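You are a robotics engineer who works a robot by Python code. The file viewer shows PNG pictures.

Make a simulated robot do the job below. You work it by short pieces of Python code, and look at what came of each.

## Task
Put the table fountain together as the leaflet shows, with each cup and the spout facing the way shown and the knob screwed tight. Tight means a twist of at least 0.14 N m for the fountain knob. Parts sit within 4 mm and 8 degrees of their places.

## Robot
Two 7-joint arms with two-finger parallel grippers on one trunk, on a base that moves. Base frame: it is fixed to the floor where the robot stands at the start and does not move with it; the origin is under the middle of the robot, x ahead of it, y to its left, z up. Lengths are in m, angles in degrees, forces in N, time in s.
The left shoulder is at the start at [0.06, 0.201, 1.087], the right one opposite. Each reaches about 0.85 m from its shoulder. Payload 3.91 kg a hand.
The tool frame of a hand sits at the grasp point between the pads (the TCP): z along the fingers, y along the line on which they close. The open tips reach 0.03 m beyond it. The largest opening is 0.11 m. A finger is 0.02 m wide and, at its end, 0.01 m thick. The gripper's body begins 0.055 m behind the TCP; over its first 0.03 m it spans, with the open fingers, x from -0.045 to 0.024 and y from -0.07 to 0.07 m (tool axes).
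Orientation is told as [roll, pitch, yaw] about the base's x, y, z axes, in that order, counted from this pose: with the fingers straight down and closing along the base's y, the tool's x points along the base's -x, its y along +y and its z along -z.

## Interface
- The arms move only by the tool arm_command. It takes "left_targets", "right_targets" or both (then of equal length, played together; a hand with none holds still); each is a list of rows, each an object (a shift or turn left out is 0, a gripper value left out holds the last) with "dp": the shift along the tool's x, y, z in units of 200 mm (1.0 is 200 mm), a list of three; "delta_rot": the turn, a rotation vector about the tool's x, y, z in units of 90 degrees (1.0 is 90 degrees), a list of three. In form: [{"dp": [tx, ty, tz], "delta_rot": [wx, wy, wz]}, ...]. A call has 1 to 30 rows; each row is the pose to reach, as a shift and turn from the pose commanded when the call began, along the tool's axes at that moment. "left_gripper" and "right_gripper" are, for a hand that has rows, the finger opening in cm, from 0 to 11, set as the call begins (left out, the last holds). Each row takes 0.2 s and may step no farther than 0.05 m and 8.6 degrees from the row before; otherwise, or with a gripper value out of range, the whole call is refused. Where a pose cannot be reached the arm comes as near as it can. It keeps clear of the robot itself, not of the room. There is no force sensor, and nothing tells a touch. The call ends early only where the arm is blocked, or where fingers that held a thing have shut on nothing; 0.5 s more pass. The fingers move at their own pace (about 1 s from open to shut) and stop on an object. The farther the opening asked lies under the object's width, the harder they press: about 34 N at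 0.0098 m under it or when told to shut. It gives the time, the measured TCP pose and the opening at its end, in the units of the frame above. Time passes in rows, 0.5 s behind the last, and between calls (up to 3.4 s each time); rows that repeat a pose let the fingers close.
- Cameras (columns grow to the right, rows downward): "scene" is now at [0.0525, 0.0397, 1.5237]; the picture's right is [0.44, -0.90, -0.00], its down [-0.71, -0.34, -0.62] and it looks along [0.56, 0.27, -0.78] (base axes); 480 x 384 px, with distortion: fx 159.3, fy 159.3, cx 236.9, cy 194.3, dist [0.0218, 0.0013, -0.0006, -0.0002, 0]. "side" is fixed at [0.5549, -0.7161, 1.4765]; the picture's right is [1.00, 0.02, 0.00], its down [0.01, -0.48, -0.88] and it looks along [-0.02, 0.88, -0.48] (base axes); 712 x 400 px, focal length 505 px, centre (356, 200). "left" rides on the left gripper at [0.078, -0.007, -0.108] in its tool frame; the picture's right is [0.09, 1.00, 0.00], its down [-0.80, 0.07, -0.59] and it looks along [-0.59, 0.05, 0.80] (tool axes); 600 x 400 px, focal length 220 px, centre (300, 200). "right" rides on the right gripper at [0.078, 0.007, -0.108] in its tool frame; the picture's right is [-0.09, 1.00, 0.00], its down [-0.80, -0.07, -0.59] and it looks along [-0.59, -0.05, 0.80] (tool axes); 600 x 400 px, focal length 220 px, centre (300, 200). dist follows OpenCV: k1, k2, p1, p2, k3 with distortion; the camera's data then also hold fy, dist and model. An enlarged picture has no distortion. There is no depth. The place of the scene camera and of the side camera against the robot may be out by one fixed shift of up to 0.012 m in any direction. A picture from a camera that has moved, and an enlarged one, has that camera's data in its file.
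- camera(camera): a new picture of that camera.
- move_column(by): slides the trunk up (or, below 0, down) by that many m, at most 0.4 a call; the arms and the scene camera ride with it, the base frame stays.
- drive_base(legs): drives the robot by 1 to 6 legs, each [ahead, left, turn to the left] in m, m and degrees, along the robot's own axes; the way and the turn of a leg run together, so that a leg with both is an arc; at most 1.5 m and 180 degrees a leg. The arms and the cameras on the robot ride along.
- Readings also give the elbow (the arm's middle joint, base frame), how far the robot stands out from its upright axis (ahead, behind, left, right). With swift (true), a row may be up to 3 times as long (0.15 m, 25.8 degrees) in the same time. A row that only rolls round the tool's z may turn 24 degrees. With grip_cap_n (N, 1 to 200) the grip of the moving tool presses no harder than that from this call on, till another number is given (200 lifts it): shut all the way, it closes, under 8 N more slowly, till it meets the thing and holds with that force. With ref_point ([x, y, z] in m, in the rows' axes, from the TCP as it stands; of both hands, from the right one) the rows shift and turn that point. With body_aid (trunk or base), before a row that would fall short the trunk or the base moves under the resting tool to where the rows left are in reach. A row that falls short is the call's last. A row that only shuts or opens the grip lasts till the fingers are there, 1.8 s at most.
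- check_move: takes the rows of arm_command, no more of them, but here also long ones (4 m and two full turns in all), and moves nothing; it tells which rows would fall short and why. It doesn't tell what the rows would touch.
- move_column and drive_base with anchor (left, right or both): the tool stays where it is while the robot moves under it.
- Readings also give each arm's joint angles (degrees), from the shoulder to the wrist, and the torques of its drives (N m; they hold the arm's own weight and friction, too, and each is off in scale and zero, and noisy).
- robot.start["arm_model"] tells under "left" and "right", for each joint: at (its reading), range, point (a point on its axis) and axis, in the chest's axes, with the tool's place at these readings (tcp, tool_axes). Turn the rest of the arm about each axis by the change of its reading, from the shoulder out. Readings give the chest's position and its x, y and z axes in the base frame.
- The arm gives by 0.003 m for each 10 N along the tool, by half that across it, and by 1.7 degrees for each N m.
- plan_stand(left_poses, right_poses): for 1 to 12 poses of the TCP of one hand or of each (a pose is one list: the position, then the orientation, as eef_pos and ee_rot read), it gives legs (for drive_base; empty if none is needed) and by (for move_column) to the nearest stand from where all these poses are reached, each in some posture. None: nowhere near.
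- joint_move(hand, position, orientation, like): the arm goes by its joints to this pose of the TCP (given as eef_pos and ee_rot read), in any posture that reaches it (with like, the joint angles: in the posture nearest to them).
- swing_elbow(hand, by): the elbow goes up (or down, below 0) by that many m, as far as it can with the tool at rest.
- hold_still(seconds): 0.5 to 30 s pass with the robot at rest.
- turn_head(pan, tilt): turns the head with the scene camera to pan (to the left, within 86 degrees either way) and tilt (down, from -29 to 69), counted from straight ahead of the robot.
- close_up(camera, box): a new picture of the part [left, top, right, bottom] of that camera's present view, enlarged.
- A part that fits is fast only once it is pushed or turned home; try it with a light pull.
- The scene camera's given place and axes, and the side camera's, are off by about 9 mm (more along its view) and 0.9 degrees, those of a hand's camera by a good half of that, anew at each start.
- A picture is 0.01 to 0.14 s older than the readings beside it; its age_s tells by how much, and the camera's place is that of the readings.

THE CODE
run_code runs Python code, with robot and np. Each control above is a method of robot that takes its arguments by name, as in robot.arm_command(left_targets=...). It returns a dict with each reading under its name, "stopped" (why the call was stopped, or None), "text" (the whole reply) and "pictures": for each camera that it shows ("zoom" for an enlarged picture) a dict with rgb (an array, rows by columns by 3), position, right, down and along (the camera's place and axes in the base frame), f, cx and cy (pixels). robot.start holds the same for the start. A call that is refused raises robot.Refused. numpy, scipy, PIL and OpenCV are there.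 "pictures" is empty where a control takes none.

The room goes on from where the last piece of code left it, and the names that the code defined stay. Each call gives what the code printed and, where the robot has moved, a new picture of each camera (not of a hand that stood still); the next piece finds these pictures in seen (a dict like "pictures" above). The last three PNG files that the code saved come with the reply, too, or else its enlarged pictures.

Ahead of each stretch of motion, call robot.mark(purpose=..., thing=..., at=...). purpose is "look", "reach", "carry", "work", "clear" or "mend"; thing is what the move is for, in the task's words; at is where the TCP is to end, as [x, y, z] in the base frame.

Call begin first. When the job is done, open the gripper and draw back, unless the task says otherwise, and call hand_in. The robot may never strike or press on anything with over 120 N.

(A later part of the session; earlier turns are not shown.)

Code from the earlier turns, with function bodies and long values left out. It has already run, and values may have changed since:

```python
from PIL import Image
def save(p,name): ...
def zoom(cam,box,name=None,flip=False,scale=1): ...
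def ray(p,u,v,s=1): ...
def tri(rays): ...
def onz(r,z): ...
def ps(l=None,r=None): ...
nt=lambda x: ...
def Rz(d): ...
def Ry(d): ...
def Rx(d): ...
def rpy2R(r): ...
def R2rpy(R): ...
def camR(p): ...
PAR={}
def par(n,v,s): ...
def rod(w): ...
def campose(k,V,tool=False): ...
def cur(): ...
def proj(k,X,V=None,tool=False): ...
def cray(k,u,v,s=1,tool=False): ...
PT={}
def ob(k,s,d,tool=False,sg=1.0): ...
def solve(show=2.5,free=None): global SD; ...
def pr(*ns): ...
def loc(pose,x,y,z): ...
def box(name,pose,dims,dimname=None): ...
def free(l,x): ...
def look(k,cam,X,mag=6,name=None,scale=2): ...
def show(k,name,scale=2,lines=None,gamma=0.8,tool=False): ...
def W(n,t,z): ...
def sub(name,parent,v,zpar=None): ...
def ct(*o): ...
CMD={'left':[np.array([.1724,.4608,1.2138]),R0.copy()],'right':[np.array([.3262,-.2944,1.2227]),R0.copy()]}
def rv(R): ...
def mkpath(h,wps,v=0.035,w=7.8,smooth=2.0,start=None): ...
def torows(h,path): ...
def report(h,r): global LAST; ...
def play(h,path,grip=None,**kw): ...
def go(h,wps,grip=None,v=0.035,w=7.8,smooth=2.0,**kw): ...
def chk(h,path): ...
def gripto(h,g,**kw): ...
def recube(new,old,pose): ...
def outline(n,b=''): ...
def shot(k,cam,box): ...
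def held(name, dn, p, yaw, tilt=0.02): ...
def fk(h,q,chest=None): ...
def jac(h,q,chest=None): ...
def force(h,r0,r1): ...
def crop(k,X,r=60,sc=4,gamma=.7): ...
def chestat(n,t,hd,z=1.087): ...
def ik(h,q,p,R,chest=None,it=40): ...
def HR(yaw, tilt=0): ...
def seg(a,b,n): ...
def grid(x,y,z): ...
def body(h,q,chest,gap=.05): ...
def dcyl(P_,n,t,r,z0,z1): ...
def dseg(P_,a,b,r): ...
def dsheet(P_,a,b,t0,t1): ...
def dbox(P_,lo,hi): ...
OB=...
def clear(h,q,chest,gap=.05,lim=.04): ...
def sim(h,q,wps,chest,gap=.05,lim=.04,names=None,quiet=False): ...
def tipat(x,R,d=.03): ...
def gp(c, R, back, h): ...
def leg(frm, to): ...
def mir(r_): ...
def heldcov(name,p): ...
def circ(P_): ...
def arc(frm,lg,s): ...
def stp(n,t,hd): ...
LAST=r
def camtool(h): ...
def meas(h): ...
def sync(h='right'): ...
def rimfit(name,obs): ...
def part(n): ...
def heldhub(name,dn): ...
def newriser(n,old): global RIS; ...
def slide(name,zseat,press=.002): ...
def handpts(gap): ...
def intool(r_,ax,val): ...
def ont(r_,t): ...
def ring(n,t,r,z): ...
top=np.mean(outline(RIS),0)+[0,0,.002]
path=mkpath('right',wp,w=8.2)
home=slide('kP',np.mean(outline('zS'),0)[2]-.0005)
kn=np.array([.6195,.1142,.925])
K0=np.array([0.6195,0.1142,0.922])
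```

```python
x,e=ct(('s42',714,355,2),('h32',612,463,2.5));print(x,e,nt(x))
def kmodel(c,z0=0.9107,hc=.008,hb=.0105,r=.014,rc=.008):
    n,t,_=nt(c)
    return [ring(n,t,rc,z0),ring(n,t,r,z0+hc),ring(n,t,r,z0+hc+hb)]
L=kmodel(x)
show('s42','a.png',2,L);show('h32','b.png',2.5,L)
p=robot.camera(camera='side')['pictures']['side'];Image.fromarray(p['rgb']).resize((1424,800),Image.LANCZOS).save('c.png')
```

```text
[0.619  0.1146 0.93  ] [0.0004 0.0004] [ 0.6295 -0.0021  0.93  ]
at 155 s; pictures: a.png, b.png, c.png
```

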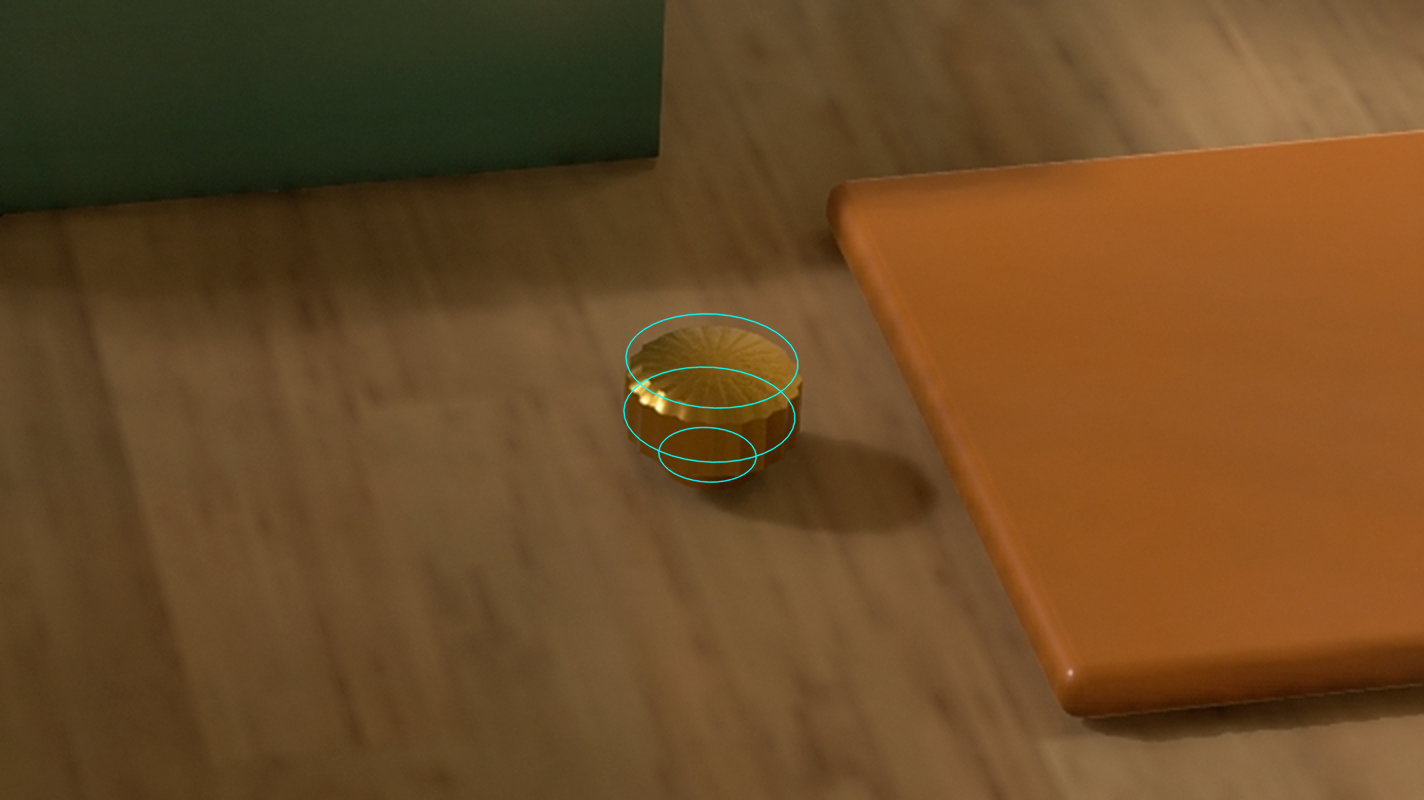

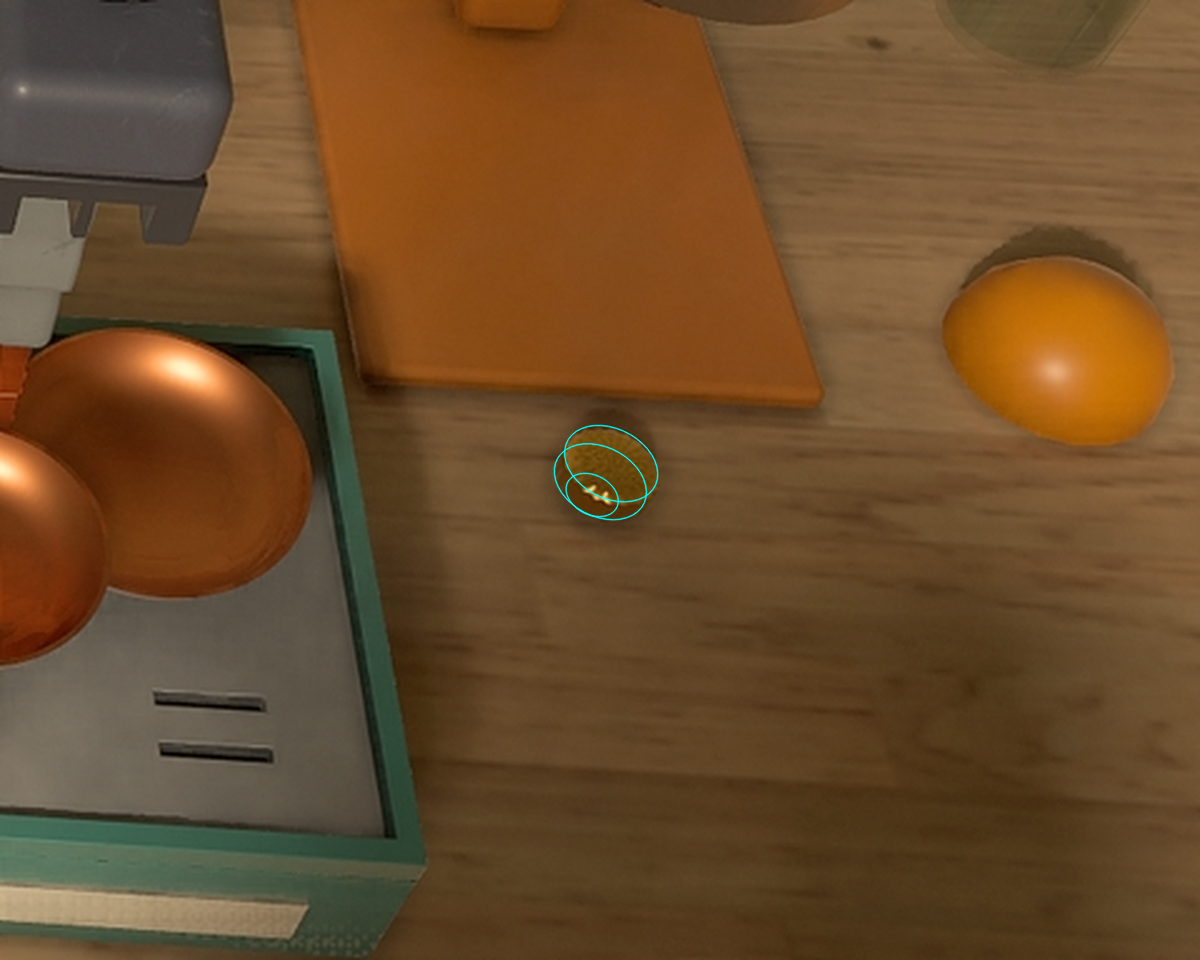

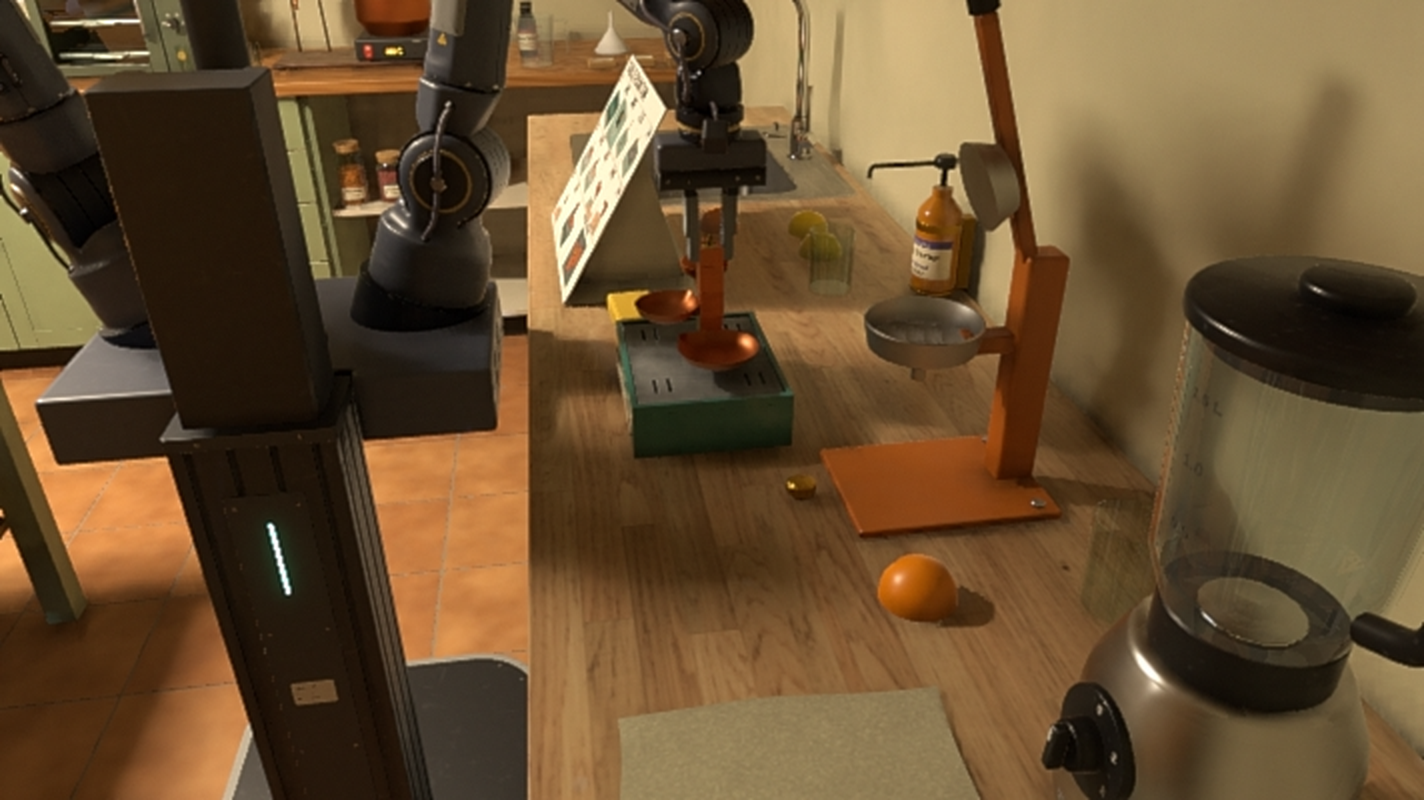

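```python
kn=np.array([0.6195,0.1143,0.9107])
L=kmodel(kn,hc=.0055,hb=.0105,r=.0142,rc=.0085)
a=show('s42','a.png',2,L)
OB['fount']=lambda P_:np.minimum.reduce([dcyl(P_,.574,.2145,.019,.96,1.107),dcyl(P_,.574,.16,.047,.97,1.005),dcyl(P_,.528,.2145,.04,1.0,1.04),dcyl(P_,.574,.255,.035,1.03,1.07)])
q0=np.array(LAST['right_joint angles']);print(q0)
h_=nt(home)
wp=[(W(h_[0],h_[1],1.155),None),(W(.575,.15,1.17),HR(68)),(W(.585,.03,1.10),HR(25)),(W(.603,-.002,1.02),HR(3)),(W(.62,-.0025,.985),HR(0))]
q=sim('right',q0,wp+[(W(.63,-.0025,.945),HR(0))],None,.05,.04)
print('carry')
wp2=[(W(.615,-.0025,.975),HR(0)),(W(.585,.02,1.07),HR(25)),(W(.575,.13,1.17),HR(80)),(W(.574,.2145,1.165),HR(122)),(W(.574,.2145,1.135),HR(122))]
q=sim('right',q,wp2,None,.028,.04)
print('screw')
q=sim('right',q,[(W(.574,.2145,1.135),HR(y)) for y in (60,0,-60,-120,-180,-210)],None,.028,.05)
st=(home.copy(),CMD['right'][1]);path=[st]*3+mkpath('right',wp,start=st);print(len(path));chk('right',path)
```

```text
[ 101.7   -7.1  -27.4  110.7   11.9   61.  -134. ]
0 [ 102  -11  -27  106    9   69 -131]  elb [0.36 0.4  1.48] {'hand/riser': 0.013, 'hand/fount': 0.006}
1 [ 108   -4  -33   98   14   73 -122]  elb [0.4  0.39 1.47] {'hand/riser': 0.027, 'hand/fount': 0.024}
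2 [ 119   22  -41   84   35   73 -101]  elb [0.51 0.32 1.4 ] {}
3 [121  35 -41  81  44  68 -83]  elb [0.55 0.28 1.34] {'hand/press': 0.035}
4 [120  40 -39  79  47  65 -79]  elb [0.57 0.28 1.32] {'wrist/press': 0.024, 'hand/press': 0.018}
5 [119  44 -38  78  49  62 -79]  elb [0.58 0.27 1.3 ] {'wrist/press': 0.014, 'hand/press': 0.013, 'fore/press': 0.03}
carry
0 [120  41 -39  80  47  64 -80]  elb [0.57 0.27 1.32] {'wrist/press': 0.029, 'hand/press': 0.023}
1 [ 121   26  -40   85   37   70 -103]  elb [0.53 0.31 1.38] {'wrist/press': 0.038, 'hand/press': 0.029}
2 [ 111    0  -34   95   17   74 -138]  elb [0.42 0.38 1.46] {}
3 [ 102  -13  -25  106    7   70 -161]  elb [0.35 0.4  1.48] {'hand/riser': 0.028, 'hand/fount': 0.028}
4 [ 102  -10  -25  109    8   64 -162]  elb [0.36 0.4  1.47] {'hand/riser': 0.004, 'hand/fount': -0.002}
screw
0 [ 110  -10  -19  109   10   65 -102]  elb [0.36 0.4  1.47] {'hand/riser': 0.004, 'hand/fount': -0.002}
1 [117 -10 -13 109  12  65 -43]  elb [0.37 0.41 1.47] {'hand/riser': 0.004, 'hand/fount': -0.002}
2 [123  -9  -7 109  13  65  15]  elb [0.37 0.41 1.47] {'hand/riser': 0.004, 'hand/fount': -0.002}
3 [129  -9  -2 109  14  65  74]  elb [0.38 0.42 1.47] {'hand/riser': 0.004, 'hand/fount': -0.002}
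4 [129  -9  -2 109  14  65 134]  elb [0.38 0.42 1.47] {'hand/riser': 0.004, 'hand/fount': -0.002}
5 [129  -9  -2 109  14  65 164]  elb [0.38 0.42 1.47] {'hand/riser': 0.004, 'hand/fount': -0.002}
19
19 every row is in reach
at 155 s; pictures: scene, side, a.png
```

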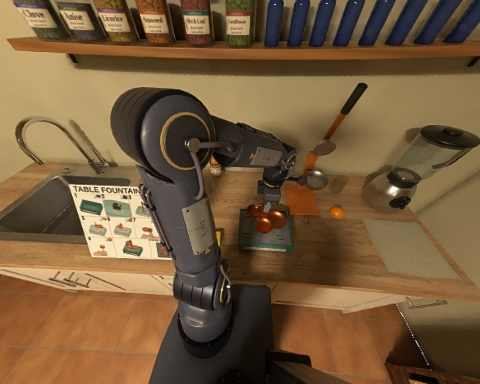

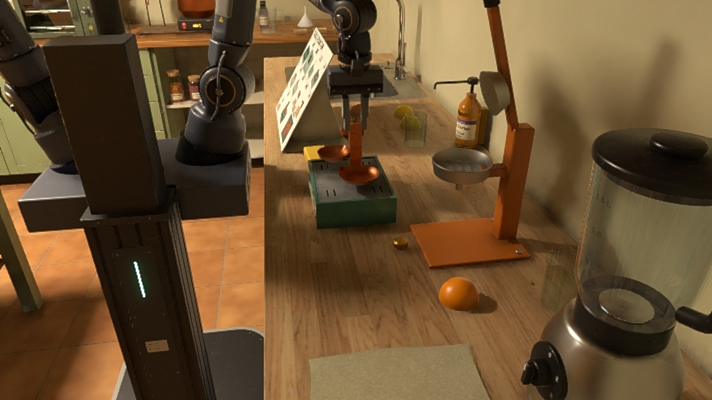

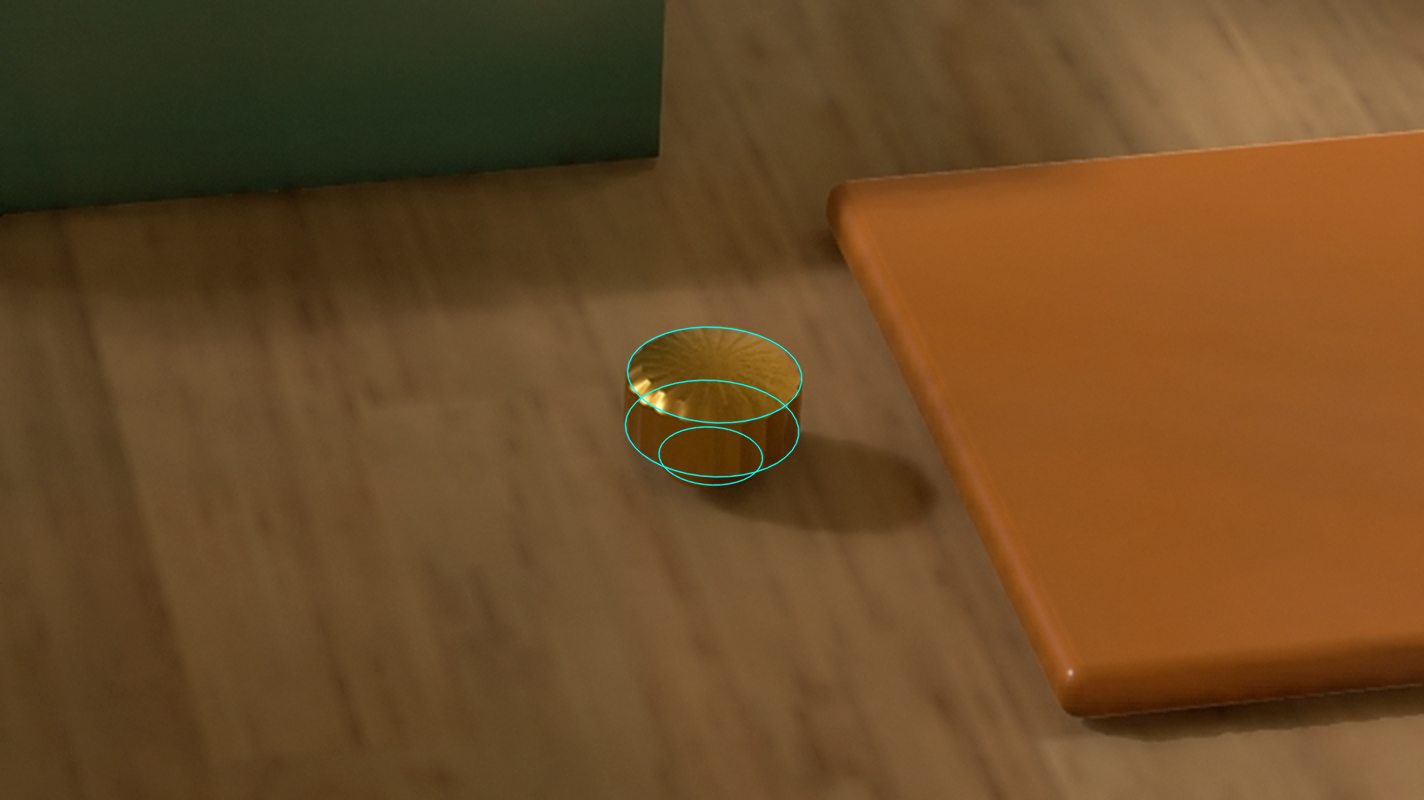

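```python
robot.mark(purpose='reach',thing='knob',at=W(.63,-.0025,.945).tolist())
wp=[(W(h_[0],h_[1],1.16),None,.025),(W(.575,.15,1.175),HR(68)),(W(.585,.03,1.10),HR(25)),(W(.603,-.002,1.02),HR(3)),(W(.62,-.0025,.985),HR(0))]
st=(home.copy(),CMD['right'][1]);path=[st]*3+mkpath('right',wp,start=st)
r=play('right',path,4.6);sync()
K0=kn+[0,0,.012]
look('r33','right',K0,3,'a.png',2);look('s43','side',K0+[0,0,.02],5,'b.png',2);look('s44','side',top,6,'c.png',2)
```

```text
right t 159.7 stop None pos [0.6105, 0.1117, 0.9868] err mm [ 0.8 -0.7  1.8] rot err [ 0.15 -0.28  0.02] gap 0.0463
   q [117.6, 41.1, -43.7, 78.6, 49.8, 67.0, -81.0] tq [3.13, -25.16, -4.53, -2.93, -0.08, 0.07, 0.0] elbow nt [0.575 0.284 1.314] chest z 1.1413
   sync [ 0.2 -0.   0. ] [-0.   -0.04  0.01]
at 160 s; pictures: scene, right, side, a.png, b.png, c.png
```

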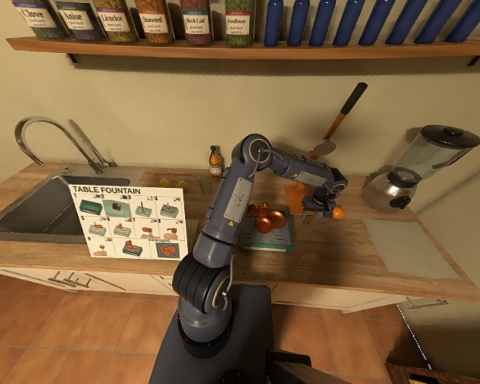

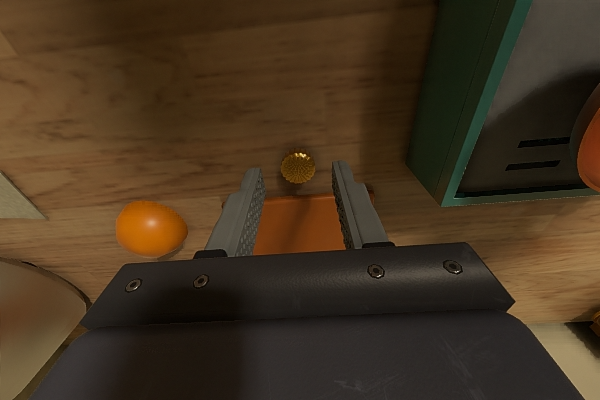

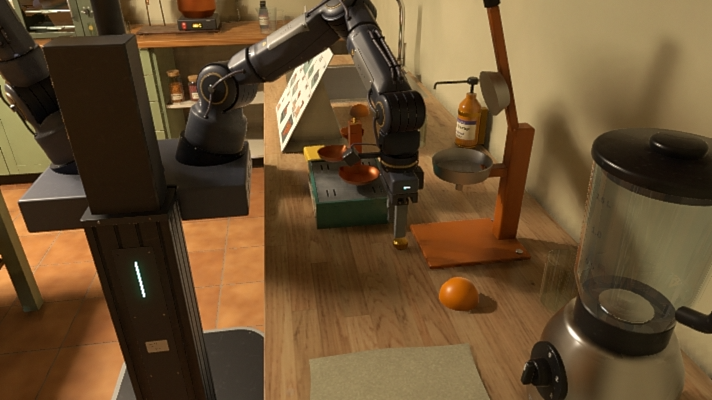

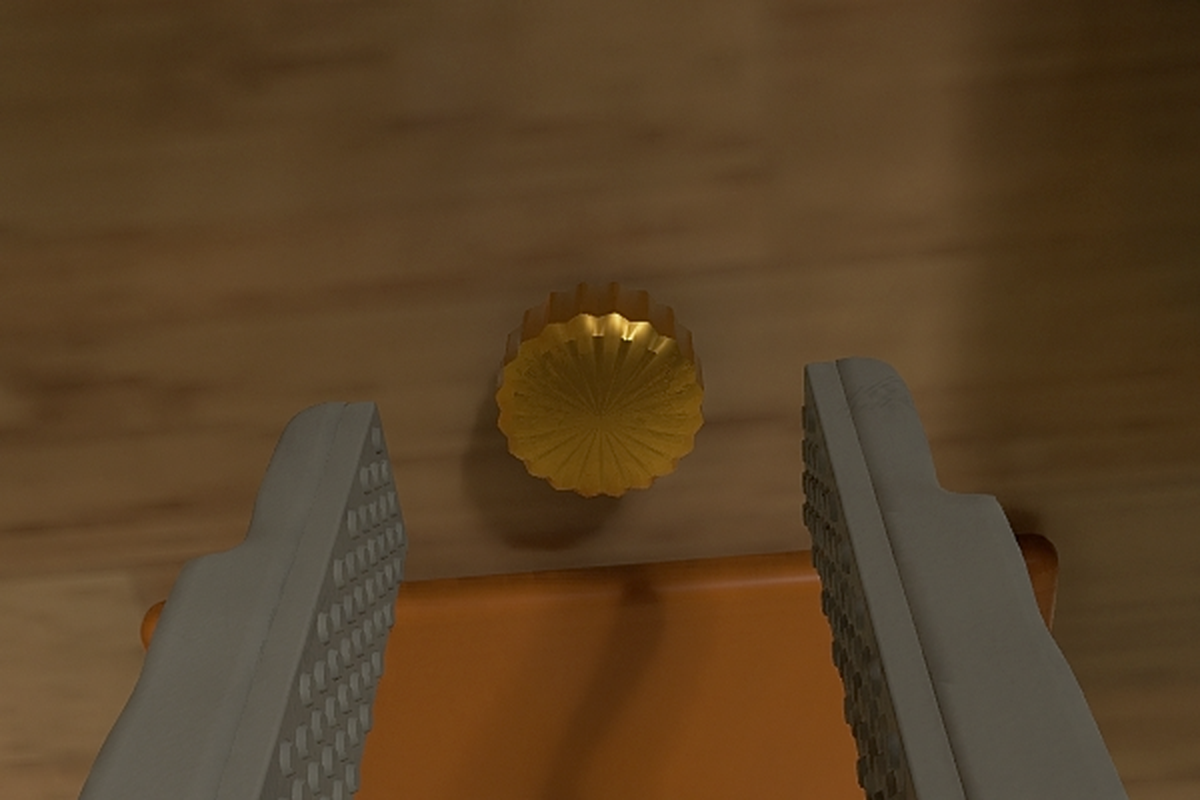

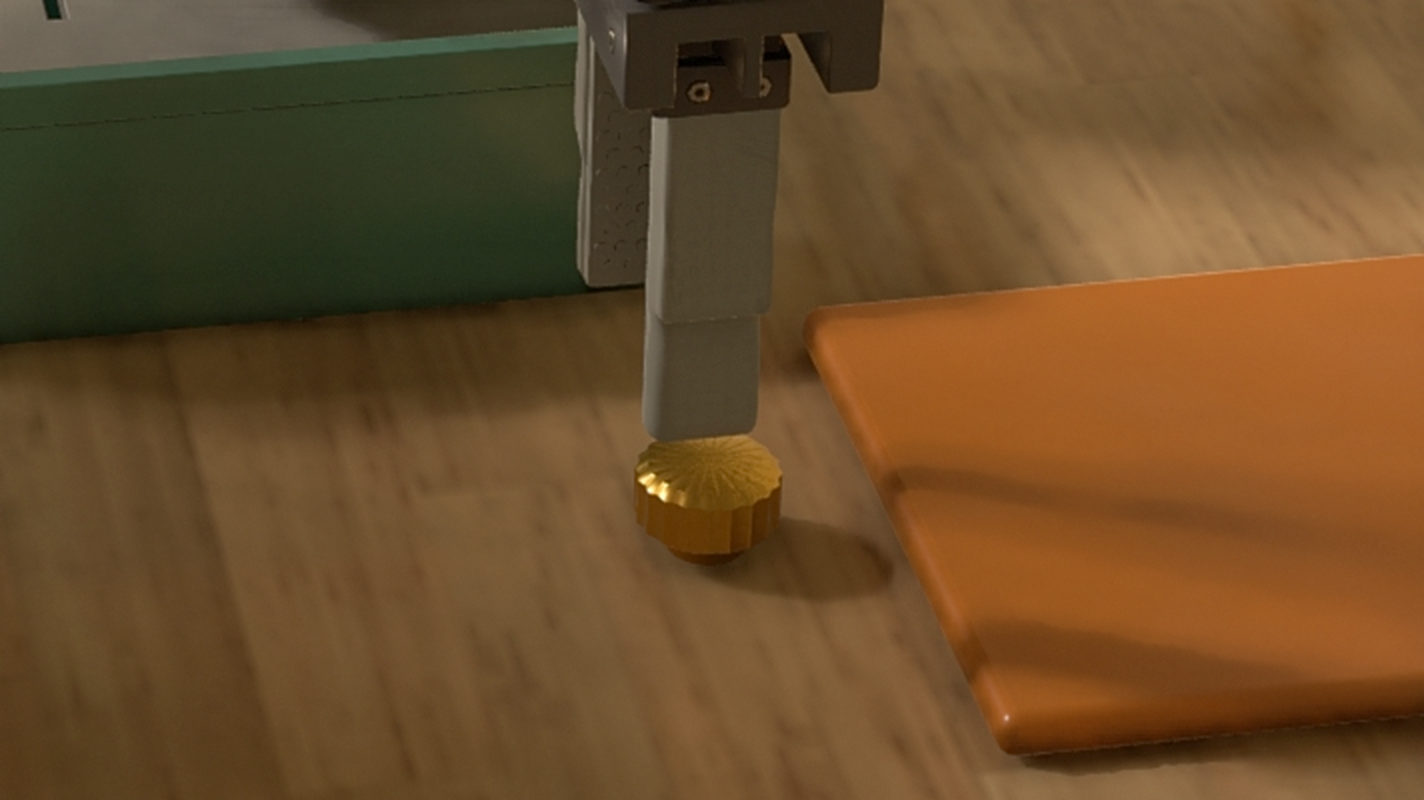

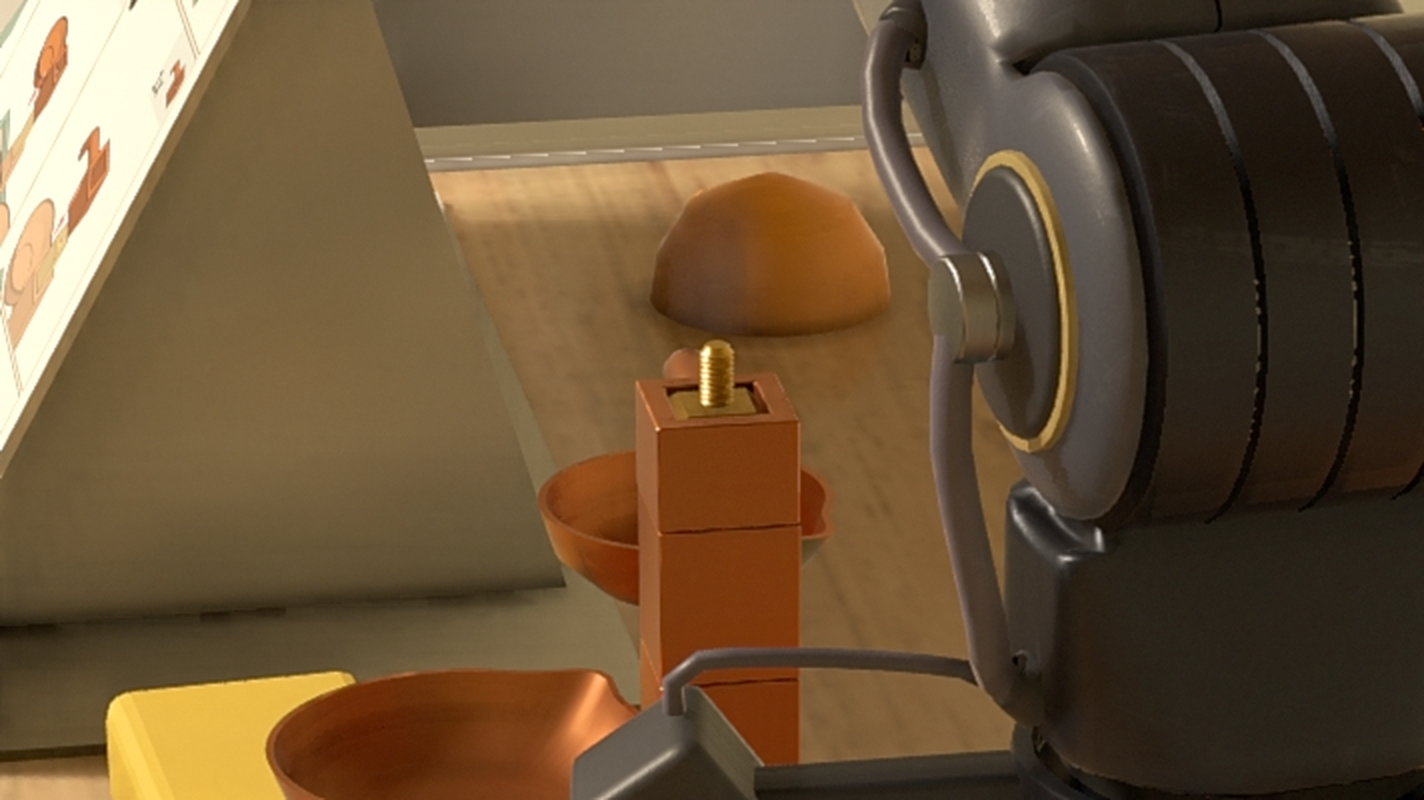

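```python
x,e=ct(('s42',714,355,2),('s43',710,458,2),('r33',602,416,2));print(x,e,nt(x))
ribs=[(497,398),(498,428),(510,455),(530,477),(557,491),(588,497),(620,496),(649,487),(675,470),(694,446),(704,419),(703,390),(694,362),(675,338),(648,321),(616,313),(582,314),(550,324),(523,343),(504,368)]
for z in (.9255,.9267):
    P_=np.array([nt(onz(cray('r33',u,v,2),z)) for u,v in ribs]);c,rr=circ(P_);print(z,c,rr)
a=np.degrees(np.arctan2(P_[:,1]-c[1],P_[:,0]-c[0]));print((a%18).round(1))
p,R=meas('right');print(nt(p),nt(CMD['right'][0]))
g=.0463/2
L=[[p+R@np.array([sx*.01,sy*(g+d),.03]) for sx,d in((1,0),(1,.01),(-1,.01),(-1,0))] for sy in(1,-1)]
show('s43','a.png',2,L+kmodel(W(*c,0),hc=.0055,hb=.0105,r=.0142,rc=.0085));show('r33','b.png',2,L+kmodel(W(*c,0),hc=.0055,hb=.0105,r=.0142,rc=.0085))
look('s45','side',W(.67,0,1.08),3,'c.png',2)
```

```text
[0.6191 0.1143 0.9296] [0.0008 0.0006 0.0008] [ 0.6295 -0.0024  0.9296]
0.9255 [ 0.6299 -0.0028] 0.014389389510119144
0.9267 [ 0.6292 -0.0028] 0.0142814099272079
[5.1 5.9 6.  5.7 5.2 5.2 5.7 5.5 6.  6.7 6.6 6.6 6.2 5.6 4.7 3.9 3.7 3.6
 4.  4.3]
[ 0.6205 -0.0028  0.9853] [ 0.6202 -0.0026  0.985 ]
at 160 s; pictures: a.png, b.png, c.png
```

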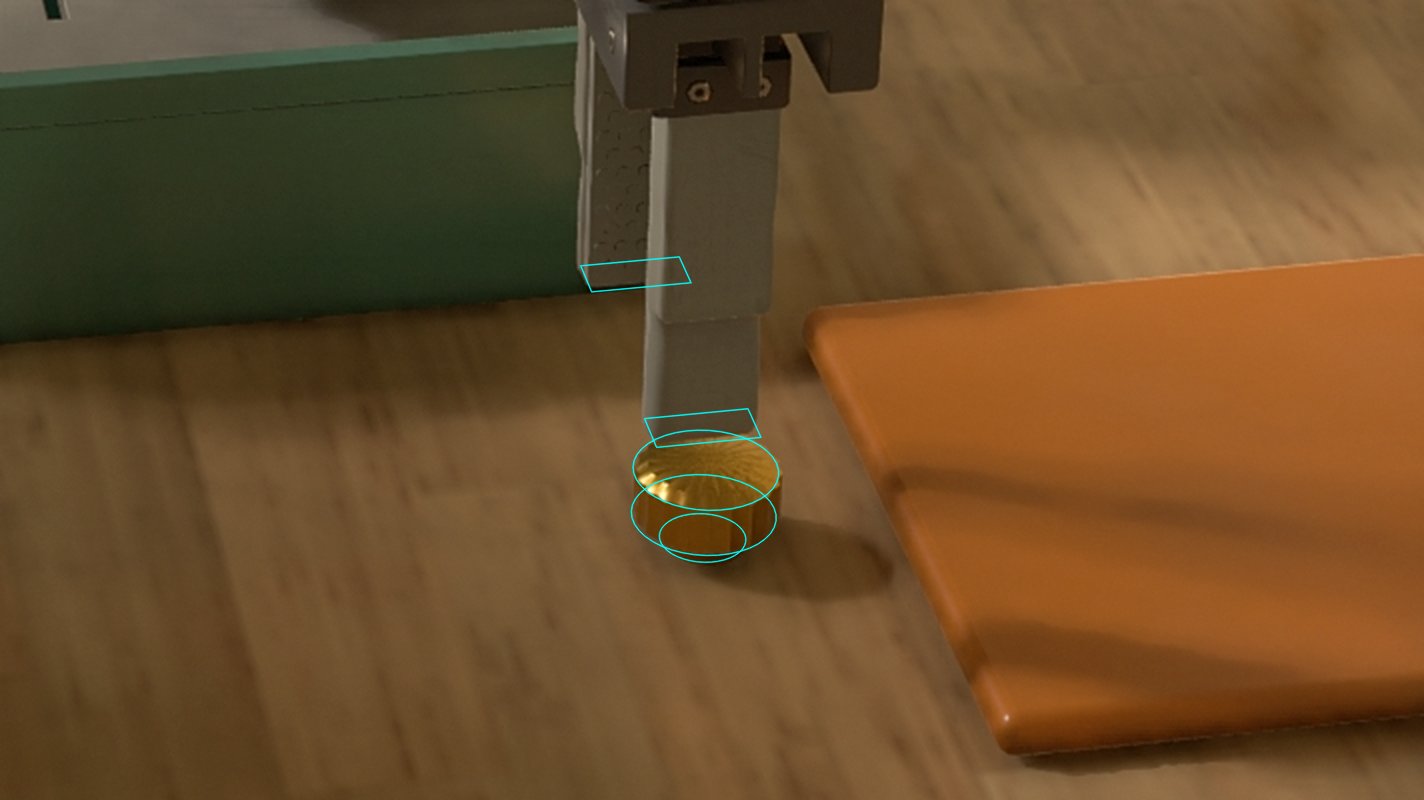

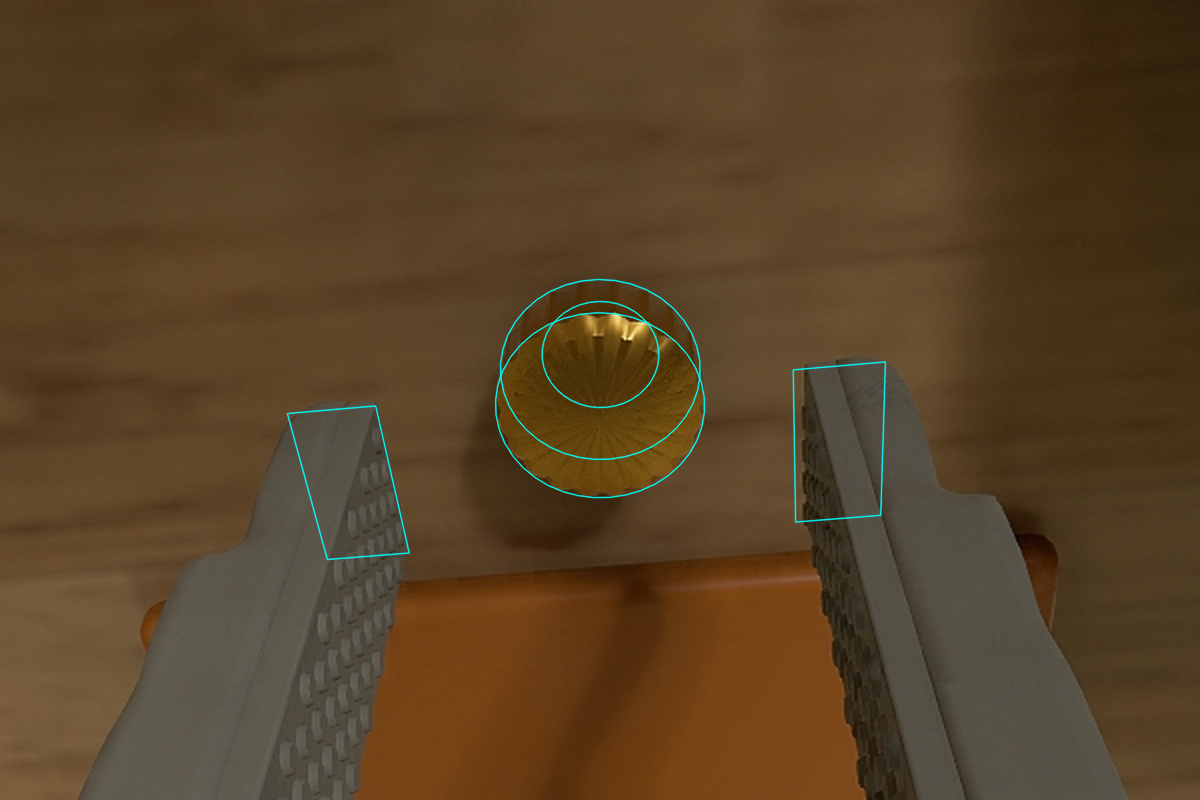

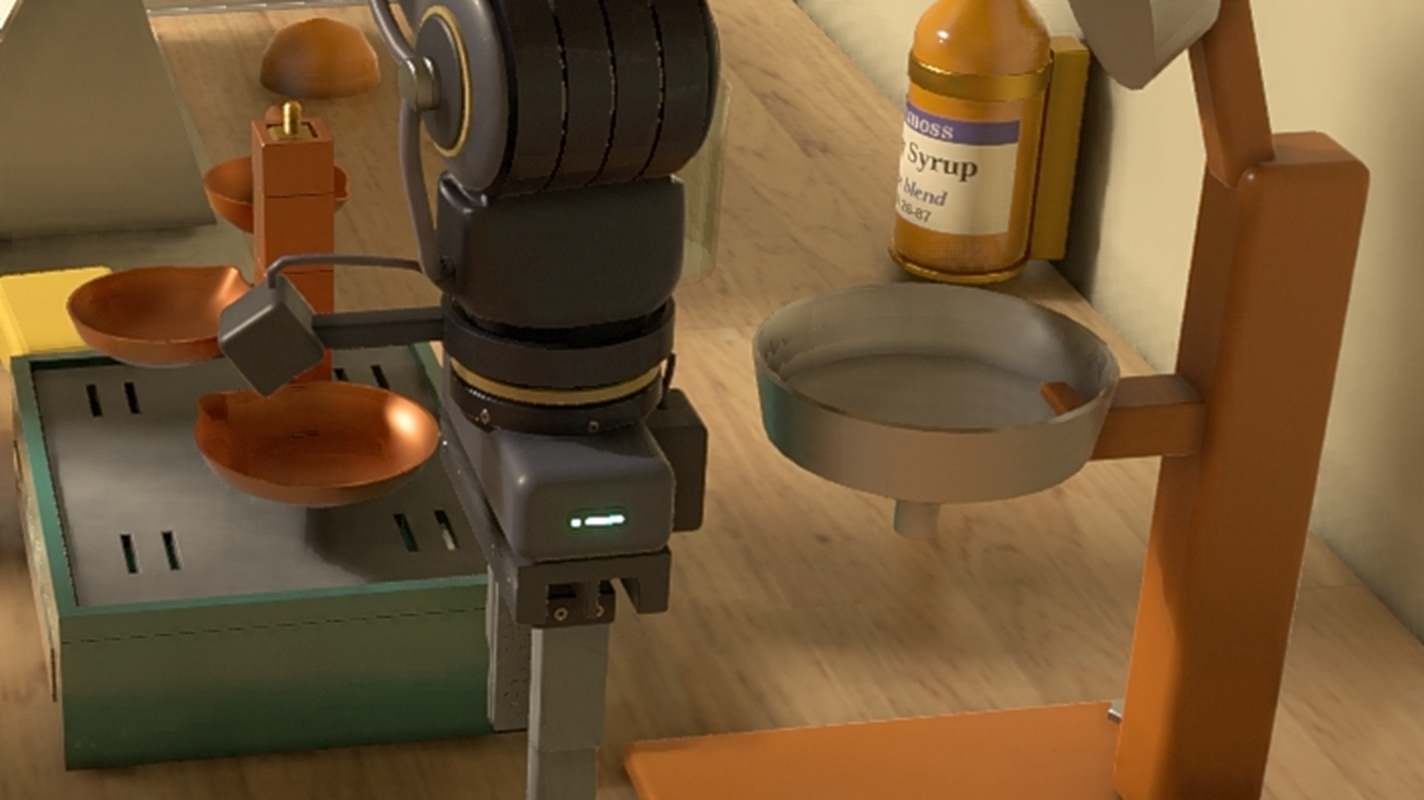

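```python
G=W(.6299,-.0028,.9442);RG=HR(-3.7)
robot.mark(purpose='reach',thing='knob',at=G.tolist())
r=go('right',[(W(.628,-.0028,.962),RG),(G,RG,.012)],None,v=.02)
r=gripto('right',0,grip_cap_n=16);sync()
look('r34','right',K0,3,'a.png',2);look('s46','side',K0+[0,0,.01],6,'b.png',2)
```

```text
right t 161.2 stop None pos [0.6197, 0.1128, 0.9445] err mm [ 0.2 -1.2  0.3] rot err [0.2  0.02 0.02] gap 0.0463
   q [117.3, 45.8, -41.9, 77.2, 52.4, 63.8, -77.1] tq [3.66, -25.35, -4.34, -2.98, 0.09, 0.01, -0.02] elbow nt [0.585 0.271 1.289] chest z 1.1413
right t 163.3 stop None pos [0.6195, 0.1126, 0.9446] err mm [-0.  -1.4  0.4] rot err [ 0.02 -0.2   0.12] gap 0.0272
   q [117.3, 45.7, -41.8, 77.5, 52.4, 63.4, -77.3] tq [2.87, -25.4, -4.96, -3.08, -0.05, 0.05, 0.05] elbow nt [0.58  0.275 1.29 ] chest z 1.1413
   sync [ 0.2 -0.2  0.3] [-0.03 -0.03  0.01]
at 163 s; pictures: scene, right, side, a.png, b.png
```

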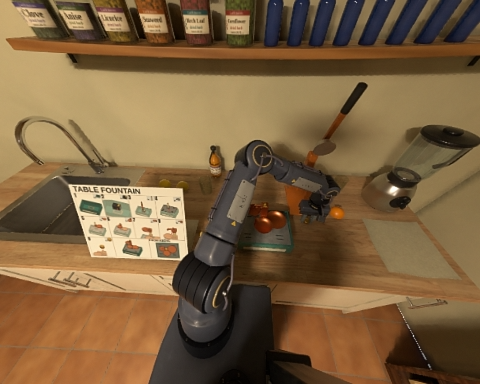

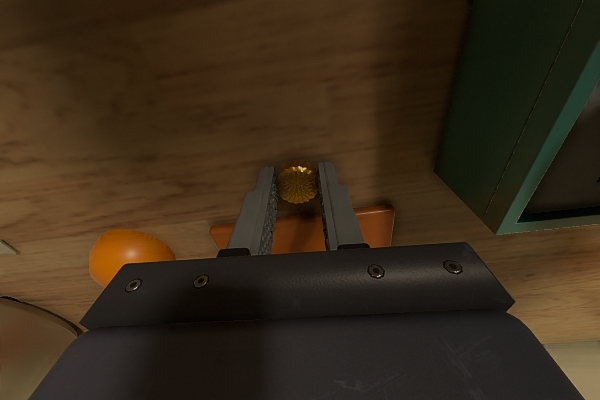

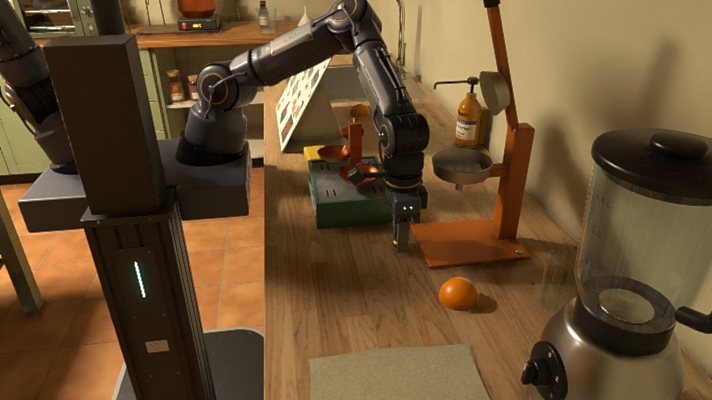

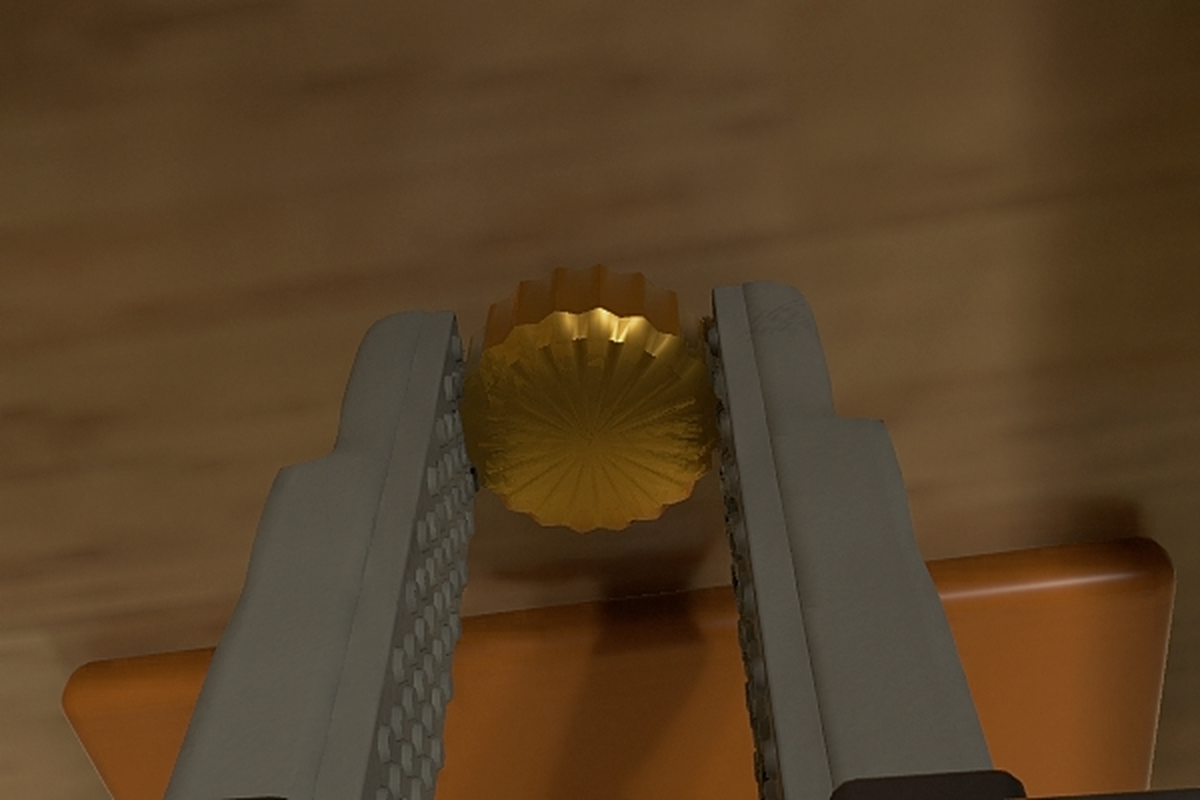

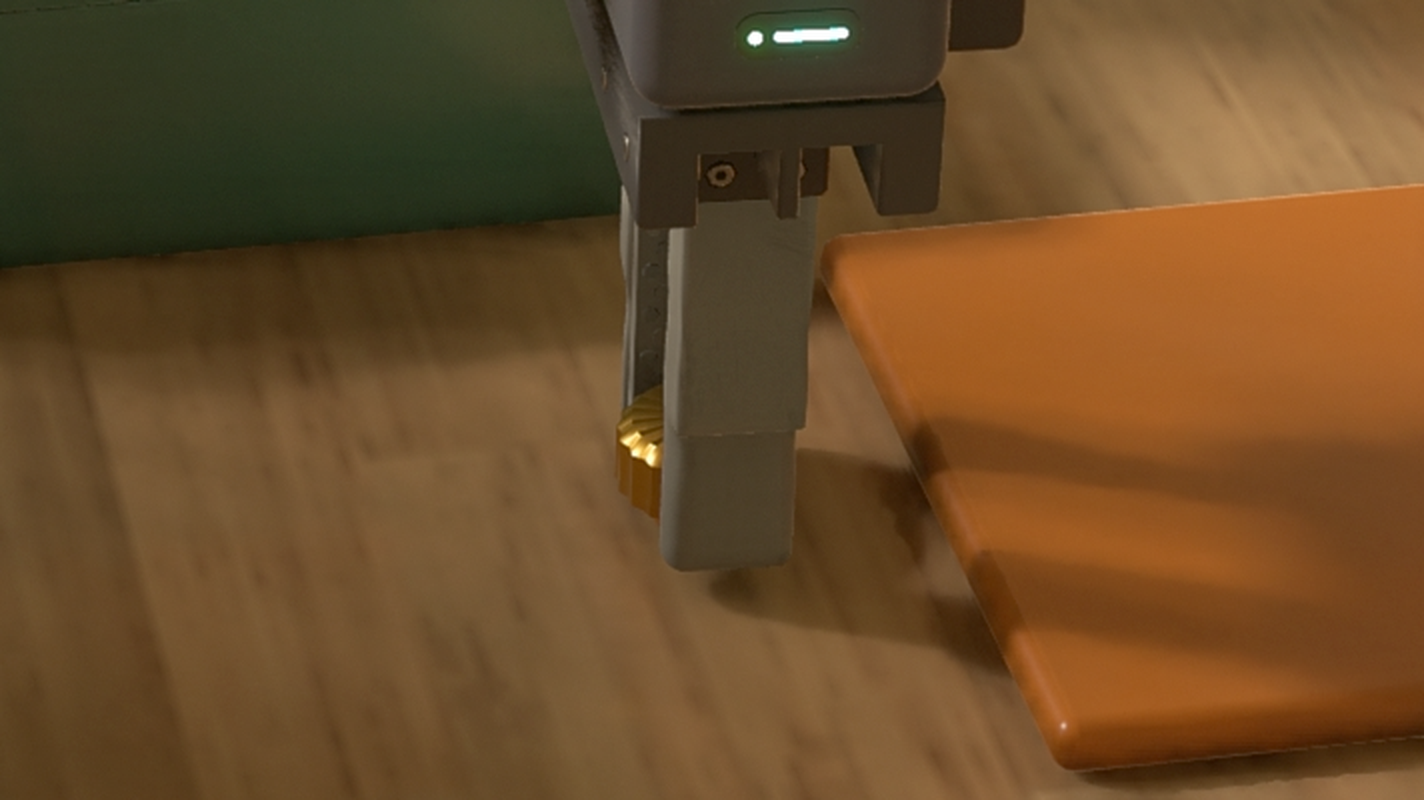

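```python
p,R=meas('right');print(nt(p),nt(CMD['right'][0]))
o,d=cray('r34',590,436,2,True);zt=p[2]-.9296;print('top in tool',o+d*(zt-o[2])/d[2])
look('h33','scene',top,6,'a.png',2.5)
print(pr('r3s_stud') if False else '', nt(onz(cray('s44',716,345,2),1.1065)))
print([k for k in PT if k.startswith('r3s')])
```

```text
[ 0.6299 -0.0038  0.9454] [ 0.63   -0.003   0.9445]
top in tool [0.0007 0.     0.0158]
 [0.574  0.2132 1.1065]
['r3s_FL', 'r3s_bFL', 'r3s_FR', 'r3s_bFR', 'r3s_BR', 'r3s_bBR', 'r3s_BL', 'r3s_bBL', 'r3s_tFL', 'r3s_tFR', 'r3s_tBR', 'r3s_tBL', 'r3s_stud']
at 163 s; pictures: a.png
```

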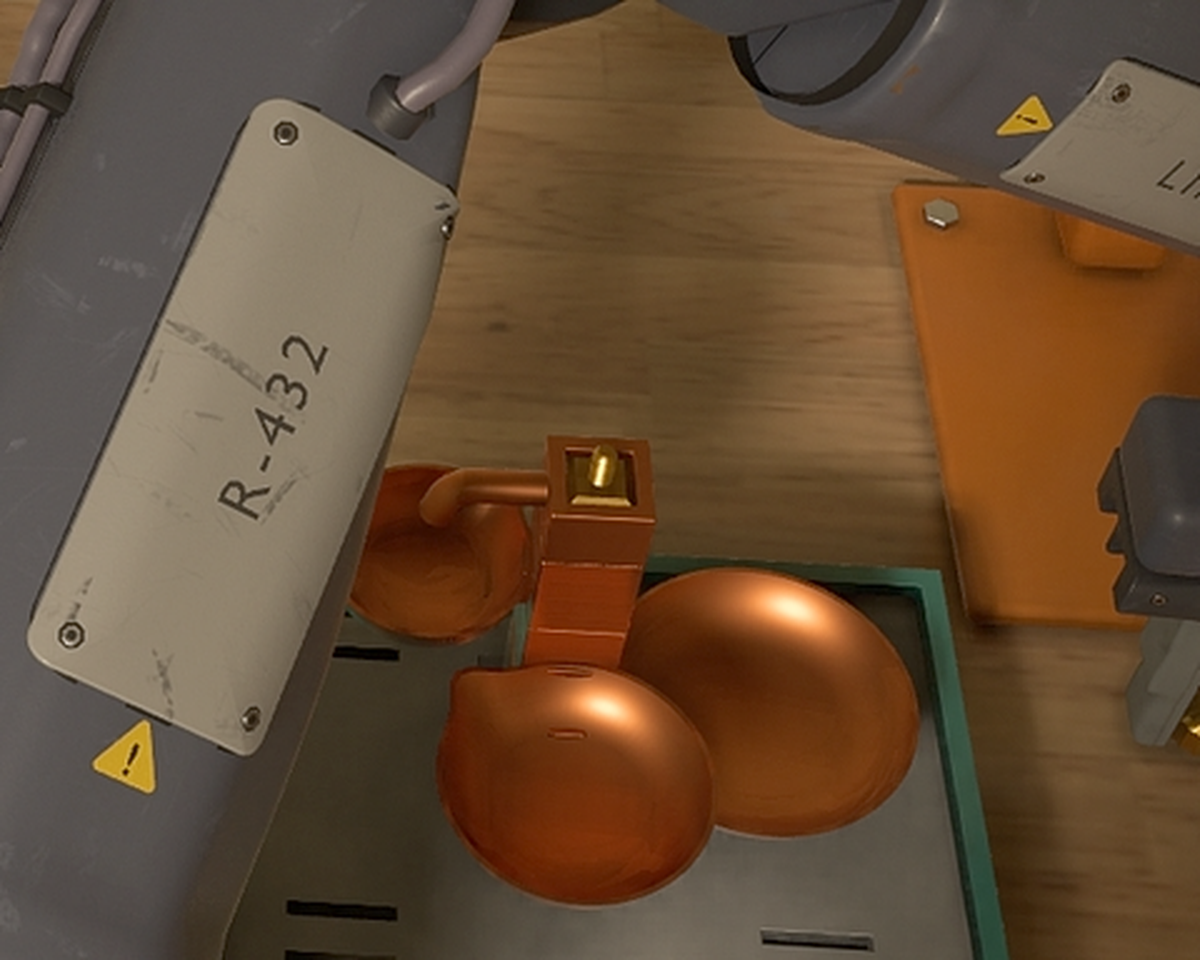

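```python
stud,e=ct(('s44',716,346,2),('h33',606,452,2.5));print(nt(stud),e)
SC=[ct(('s44',*a,2),('h33',*b,2.5)) for a,b in (((658,430),(655,519)),((799,419),(648,440)),((776,373),(547,437)),((636,381),(551,516)))]
for x,e in SC: print(nt(x),e)
sc=np.mean([x for x,e in SC],0);print(nt(sc))
sn,st_,_=nt(stud)
robot.mark(purpose='carry',thing='knob',at=W(sn,st_,1.14).tolist())
wp2=[(W(.624,-.003,.965),None,.02),(W(.605,0,1.01),HR(5)),(W(.583,.025,1.09),HR(32)),(W(.575,.12,1.185),HR(82)),(W(sn,st_-.015,1.188),HR(116)),(W(sn,st_,1.174),HR(122),.015)]
sim('right',np.array(LAST['right_joint angles']),wp2,None,.028,.04)
path=mkpath('right',wp2);print(len(path))
r=play('right',path);sync();rfree=r
look('r35','right',stud+[0,0,.008],3,'a.png',2);look('s47','side',stud+[0,0,.015],6,'b.png',2);look('h34','scene',stud+[0,0,.015],6,'c.png',2.5)
```

```text
[0.5742 0.2147 1.1058] [0. 0.]
[0.5619 0.2019 1.0954] [0.0002 0.0002]
[0.5871 0.2021 1.0957] [0.0001 0.0001]
[0.5871 0.2275 1.0951] [0.0003 0.0003]
[0.5615 0.2274 1.0954] [0. 0.]
[0.5744 0.2148 1.0954]
0 [117  43 -43  79  51  65 -78]  elb [0.58 0.28 1.3 ] {'fore/press': 0.039, 'wrist/press': 0.017, 'hand/press': 0.013}
1 [118  37 -44  81  47  68 -87]  elb [0.56 0.29 1.33] {'wrist/press': 0.03, 'hand/press': 0.024}
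2 [ 118   24  -44   85   37   72 -110]  elb [0.52 0.32 1.39] {'hand/press': 0.036}
3 [ 108    0  -39   92   17   77 -141]  elb [0.42 0.38 1.46] {}
4 [ 100  -13  -29  101    7   74 -157]  elb [0.35 0.4  1.48] {}
5 [  98  -14  -27  105    5   72 -159]  elb [0.34 0.39 1.48] {'hand/riser': 0.037, 'hand/fount': 0.037}
21
right t 168.5 stop None pos [0.5242, 0.3168, 1.1741] err mm [-0.3 -0.6  0.1] rot err [ 0.07 -0.07 -0.28] gap 0.0271
   q [96.4, -13.9, -29.6, 104.3, 5.3, 71.6, -159.3] tq [1.02, -9.97, -0.94, -5.5, 0.03, -0.06, -0.01] elbow nt [0.337 0.398 1.477] chest z 1.1406
   sync [-0.2 -0.1 -0. ] [ 0.01 -0.01 -0.02]
at 169 s; pictures: scene, right, side, a.png, b.png, c.png
```

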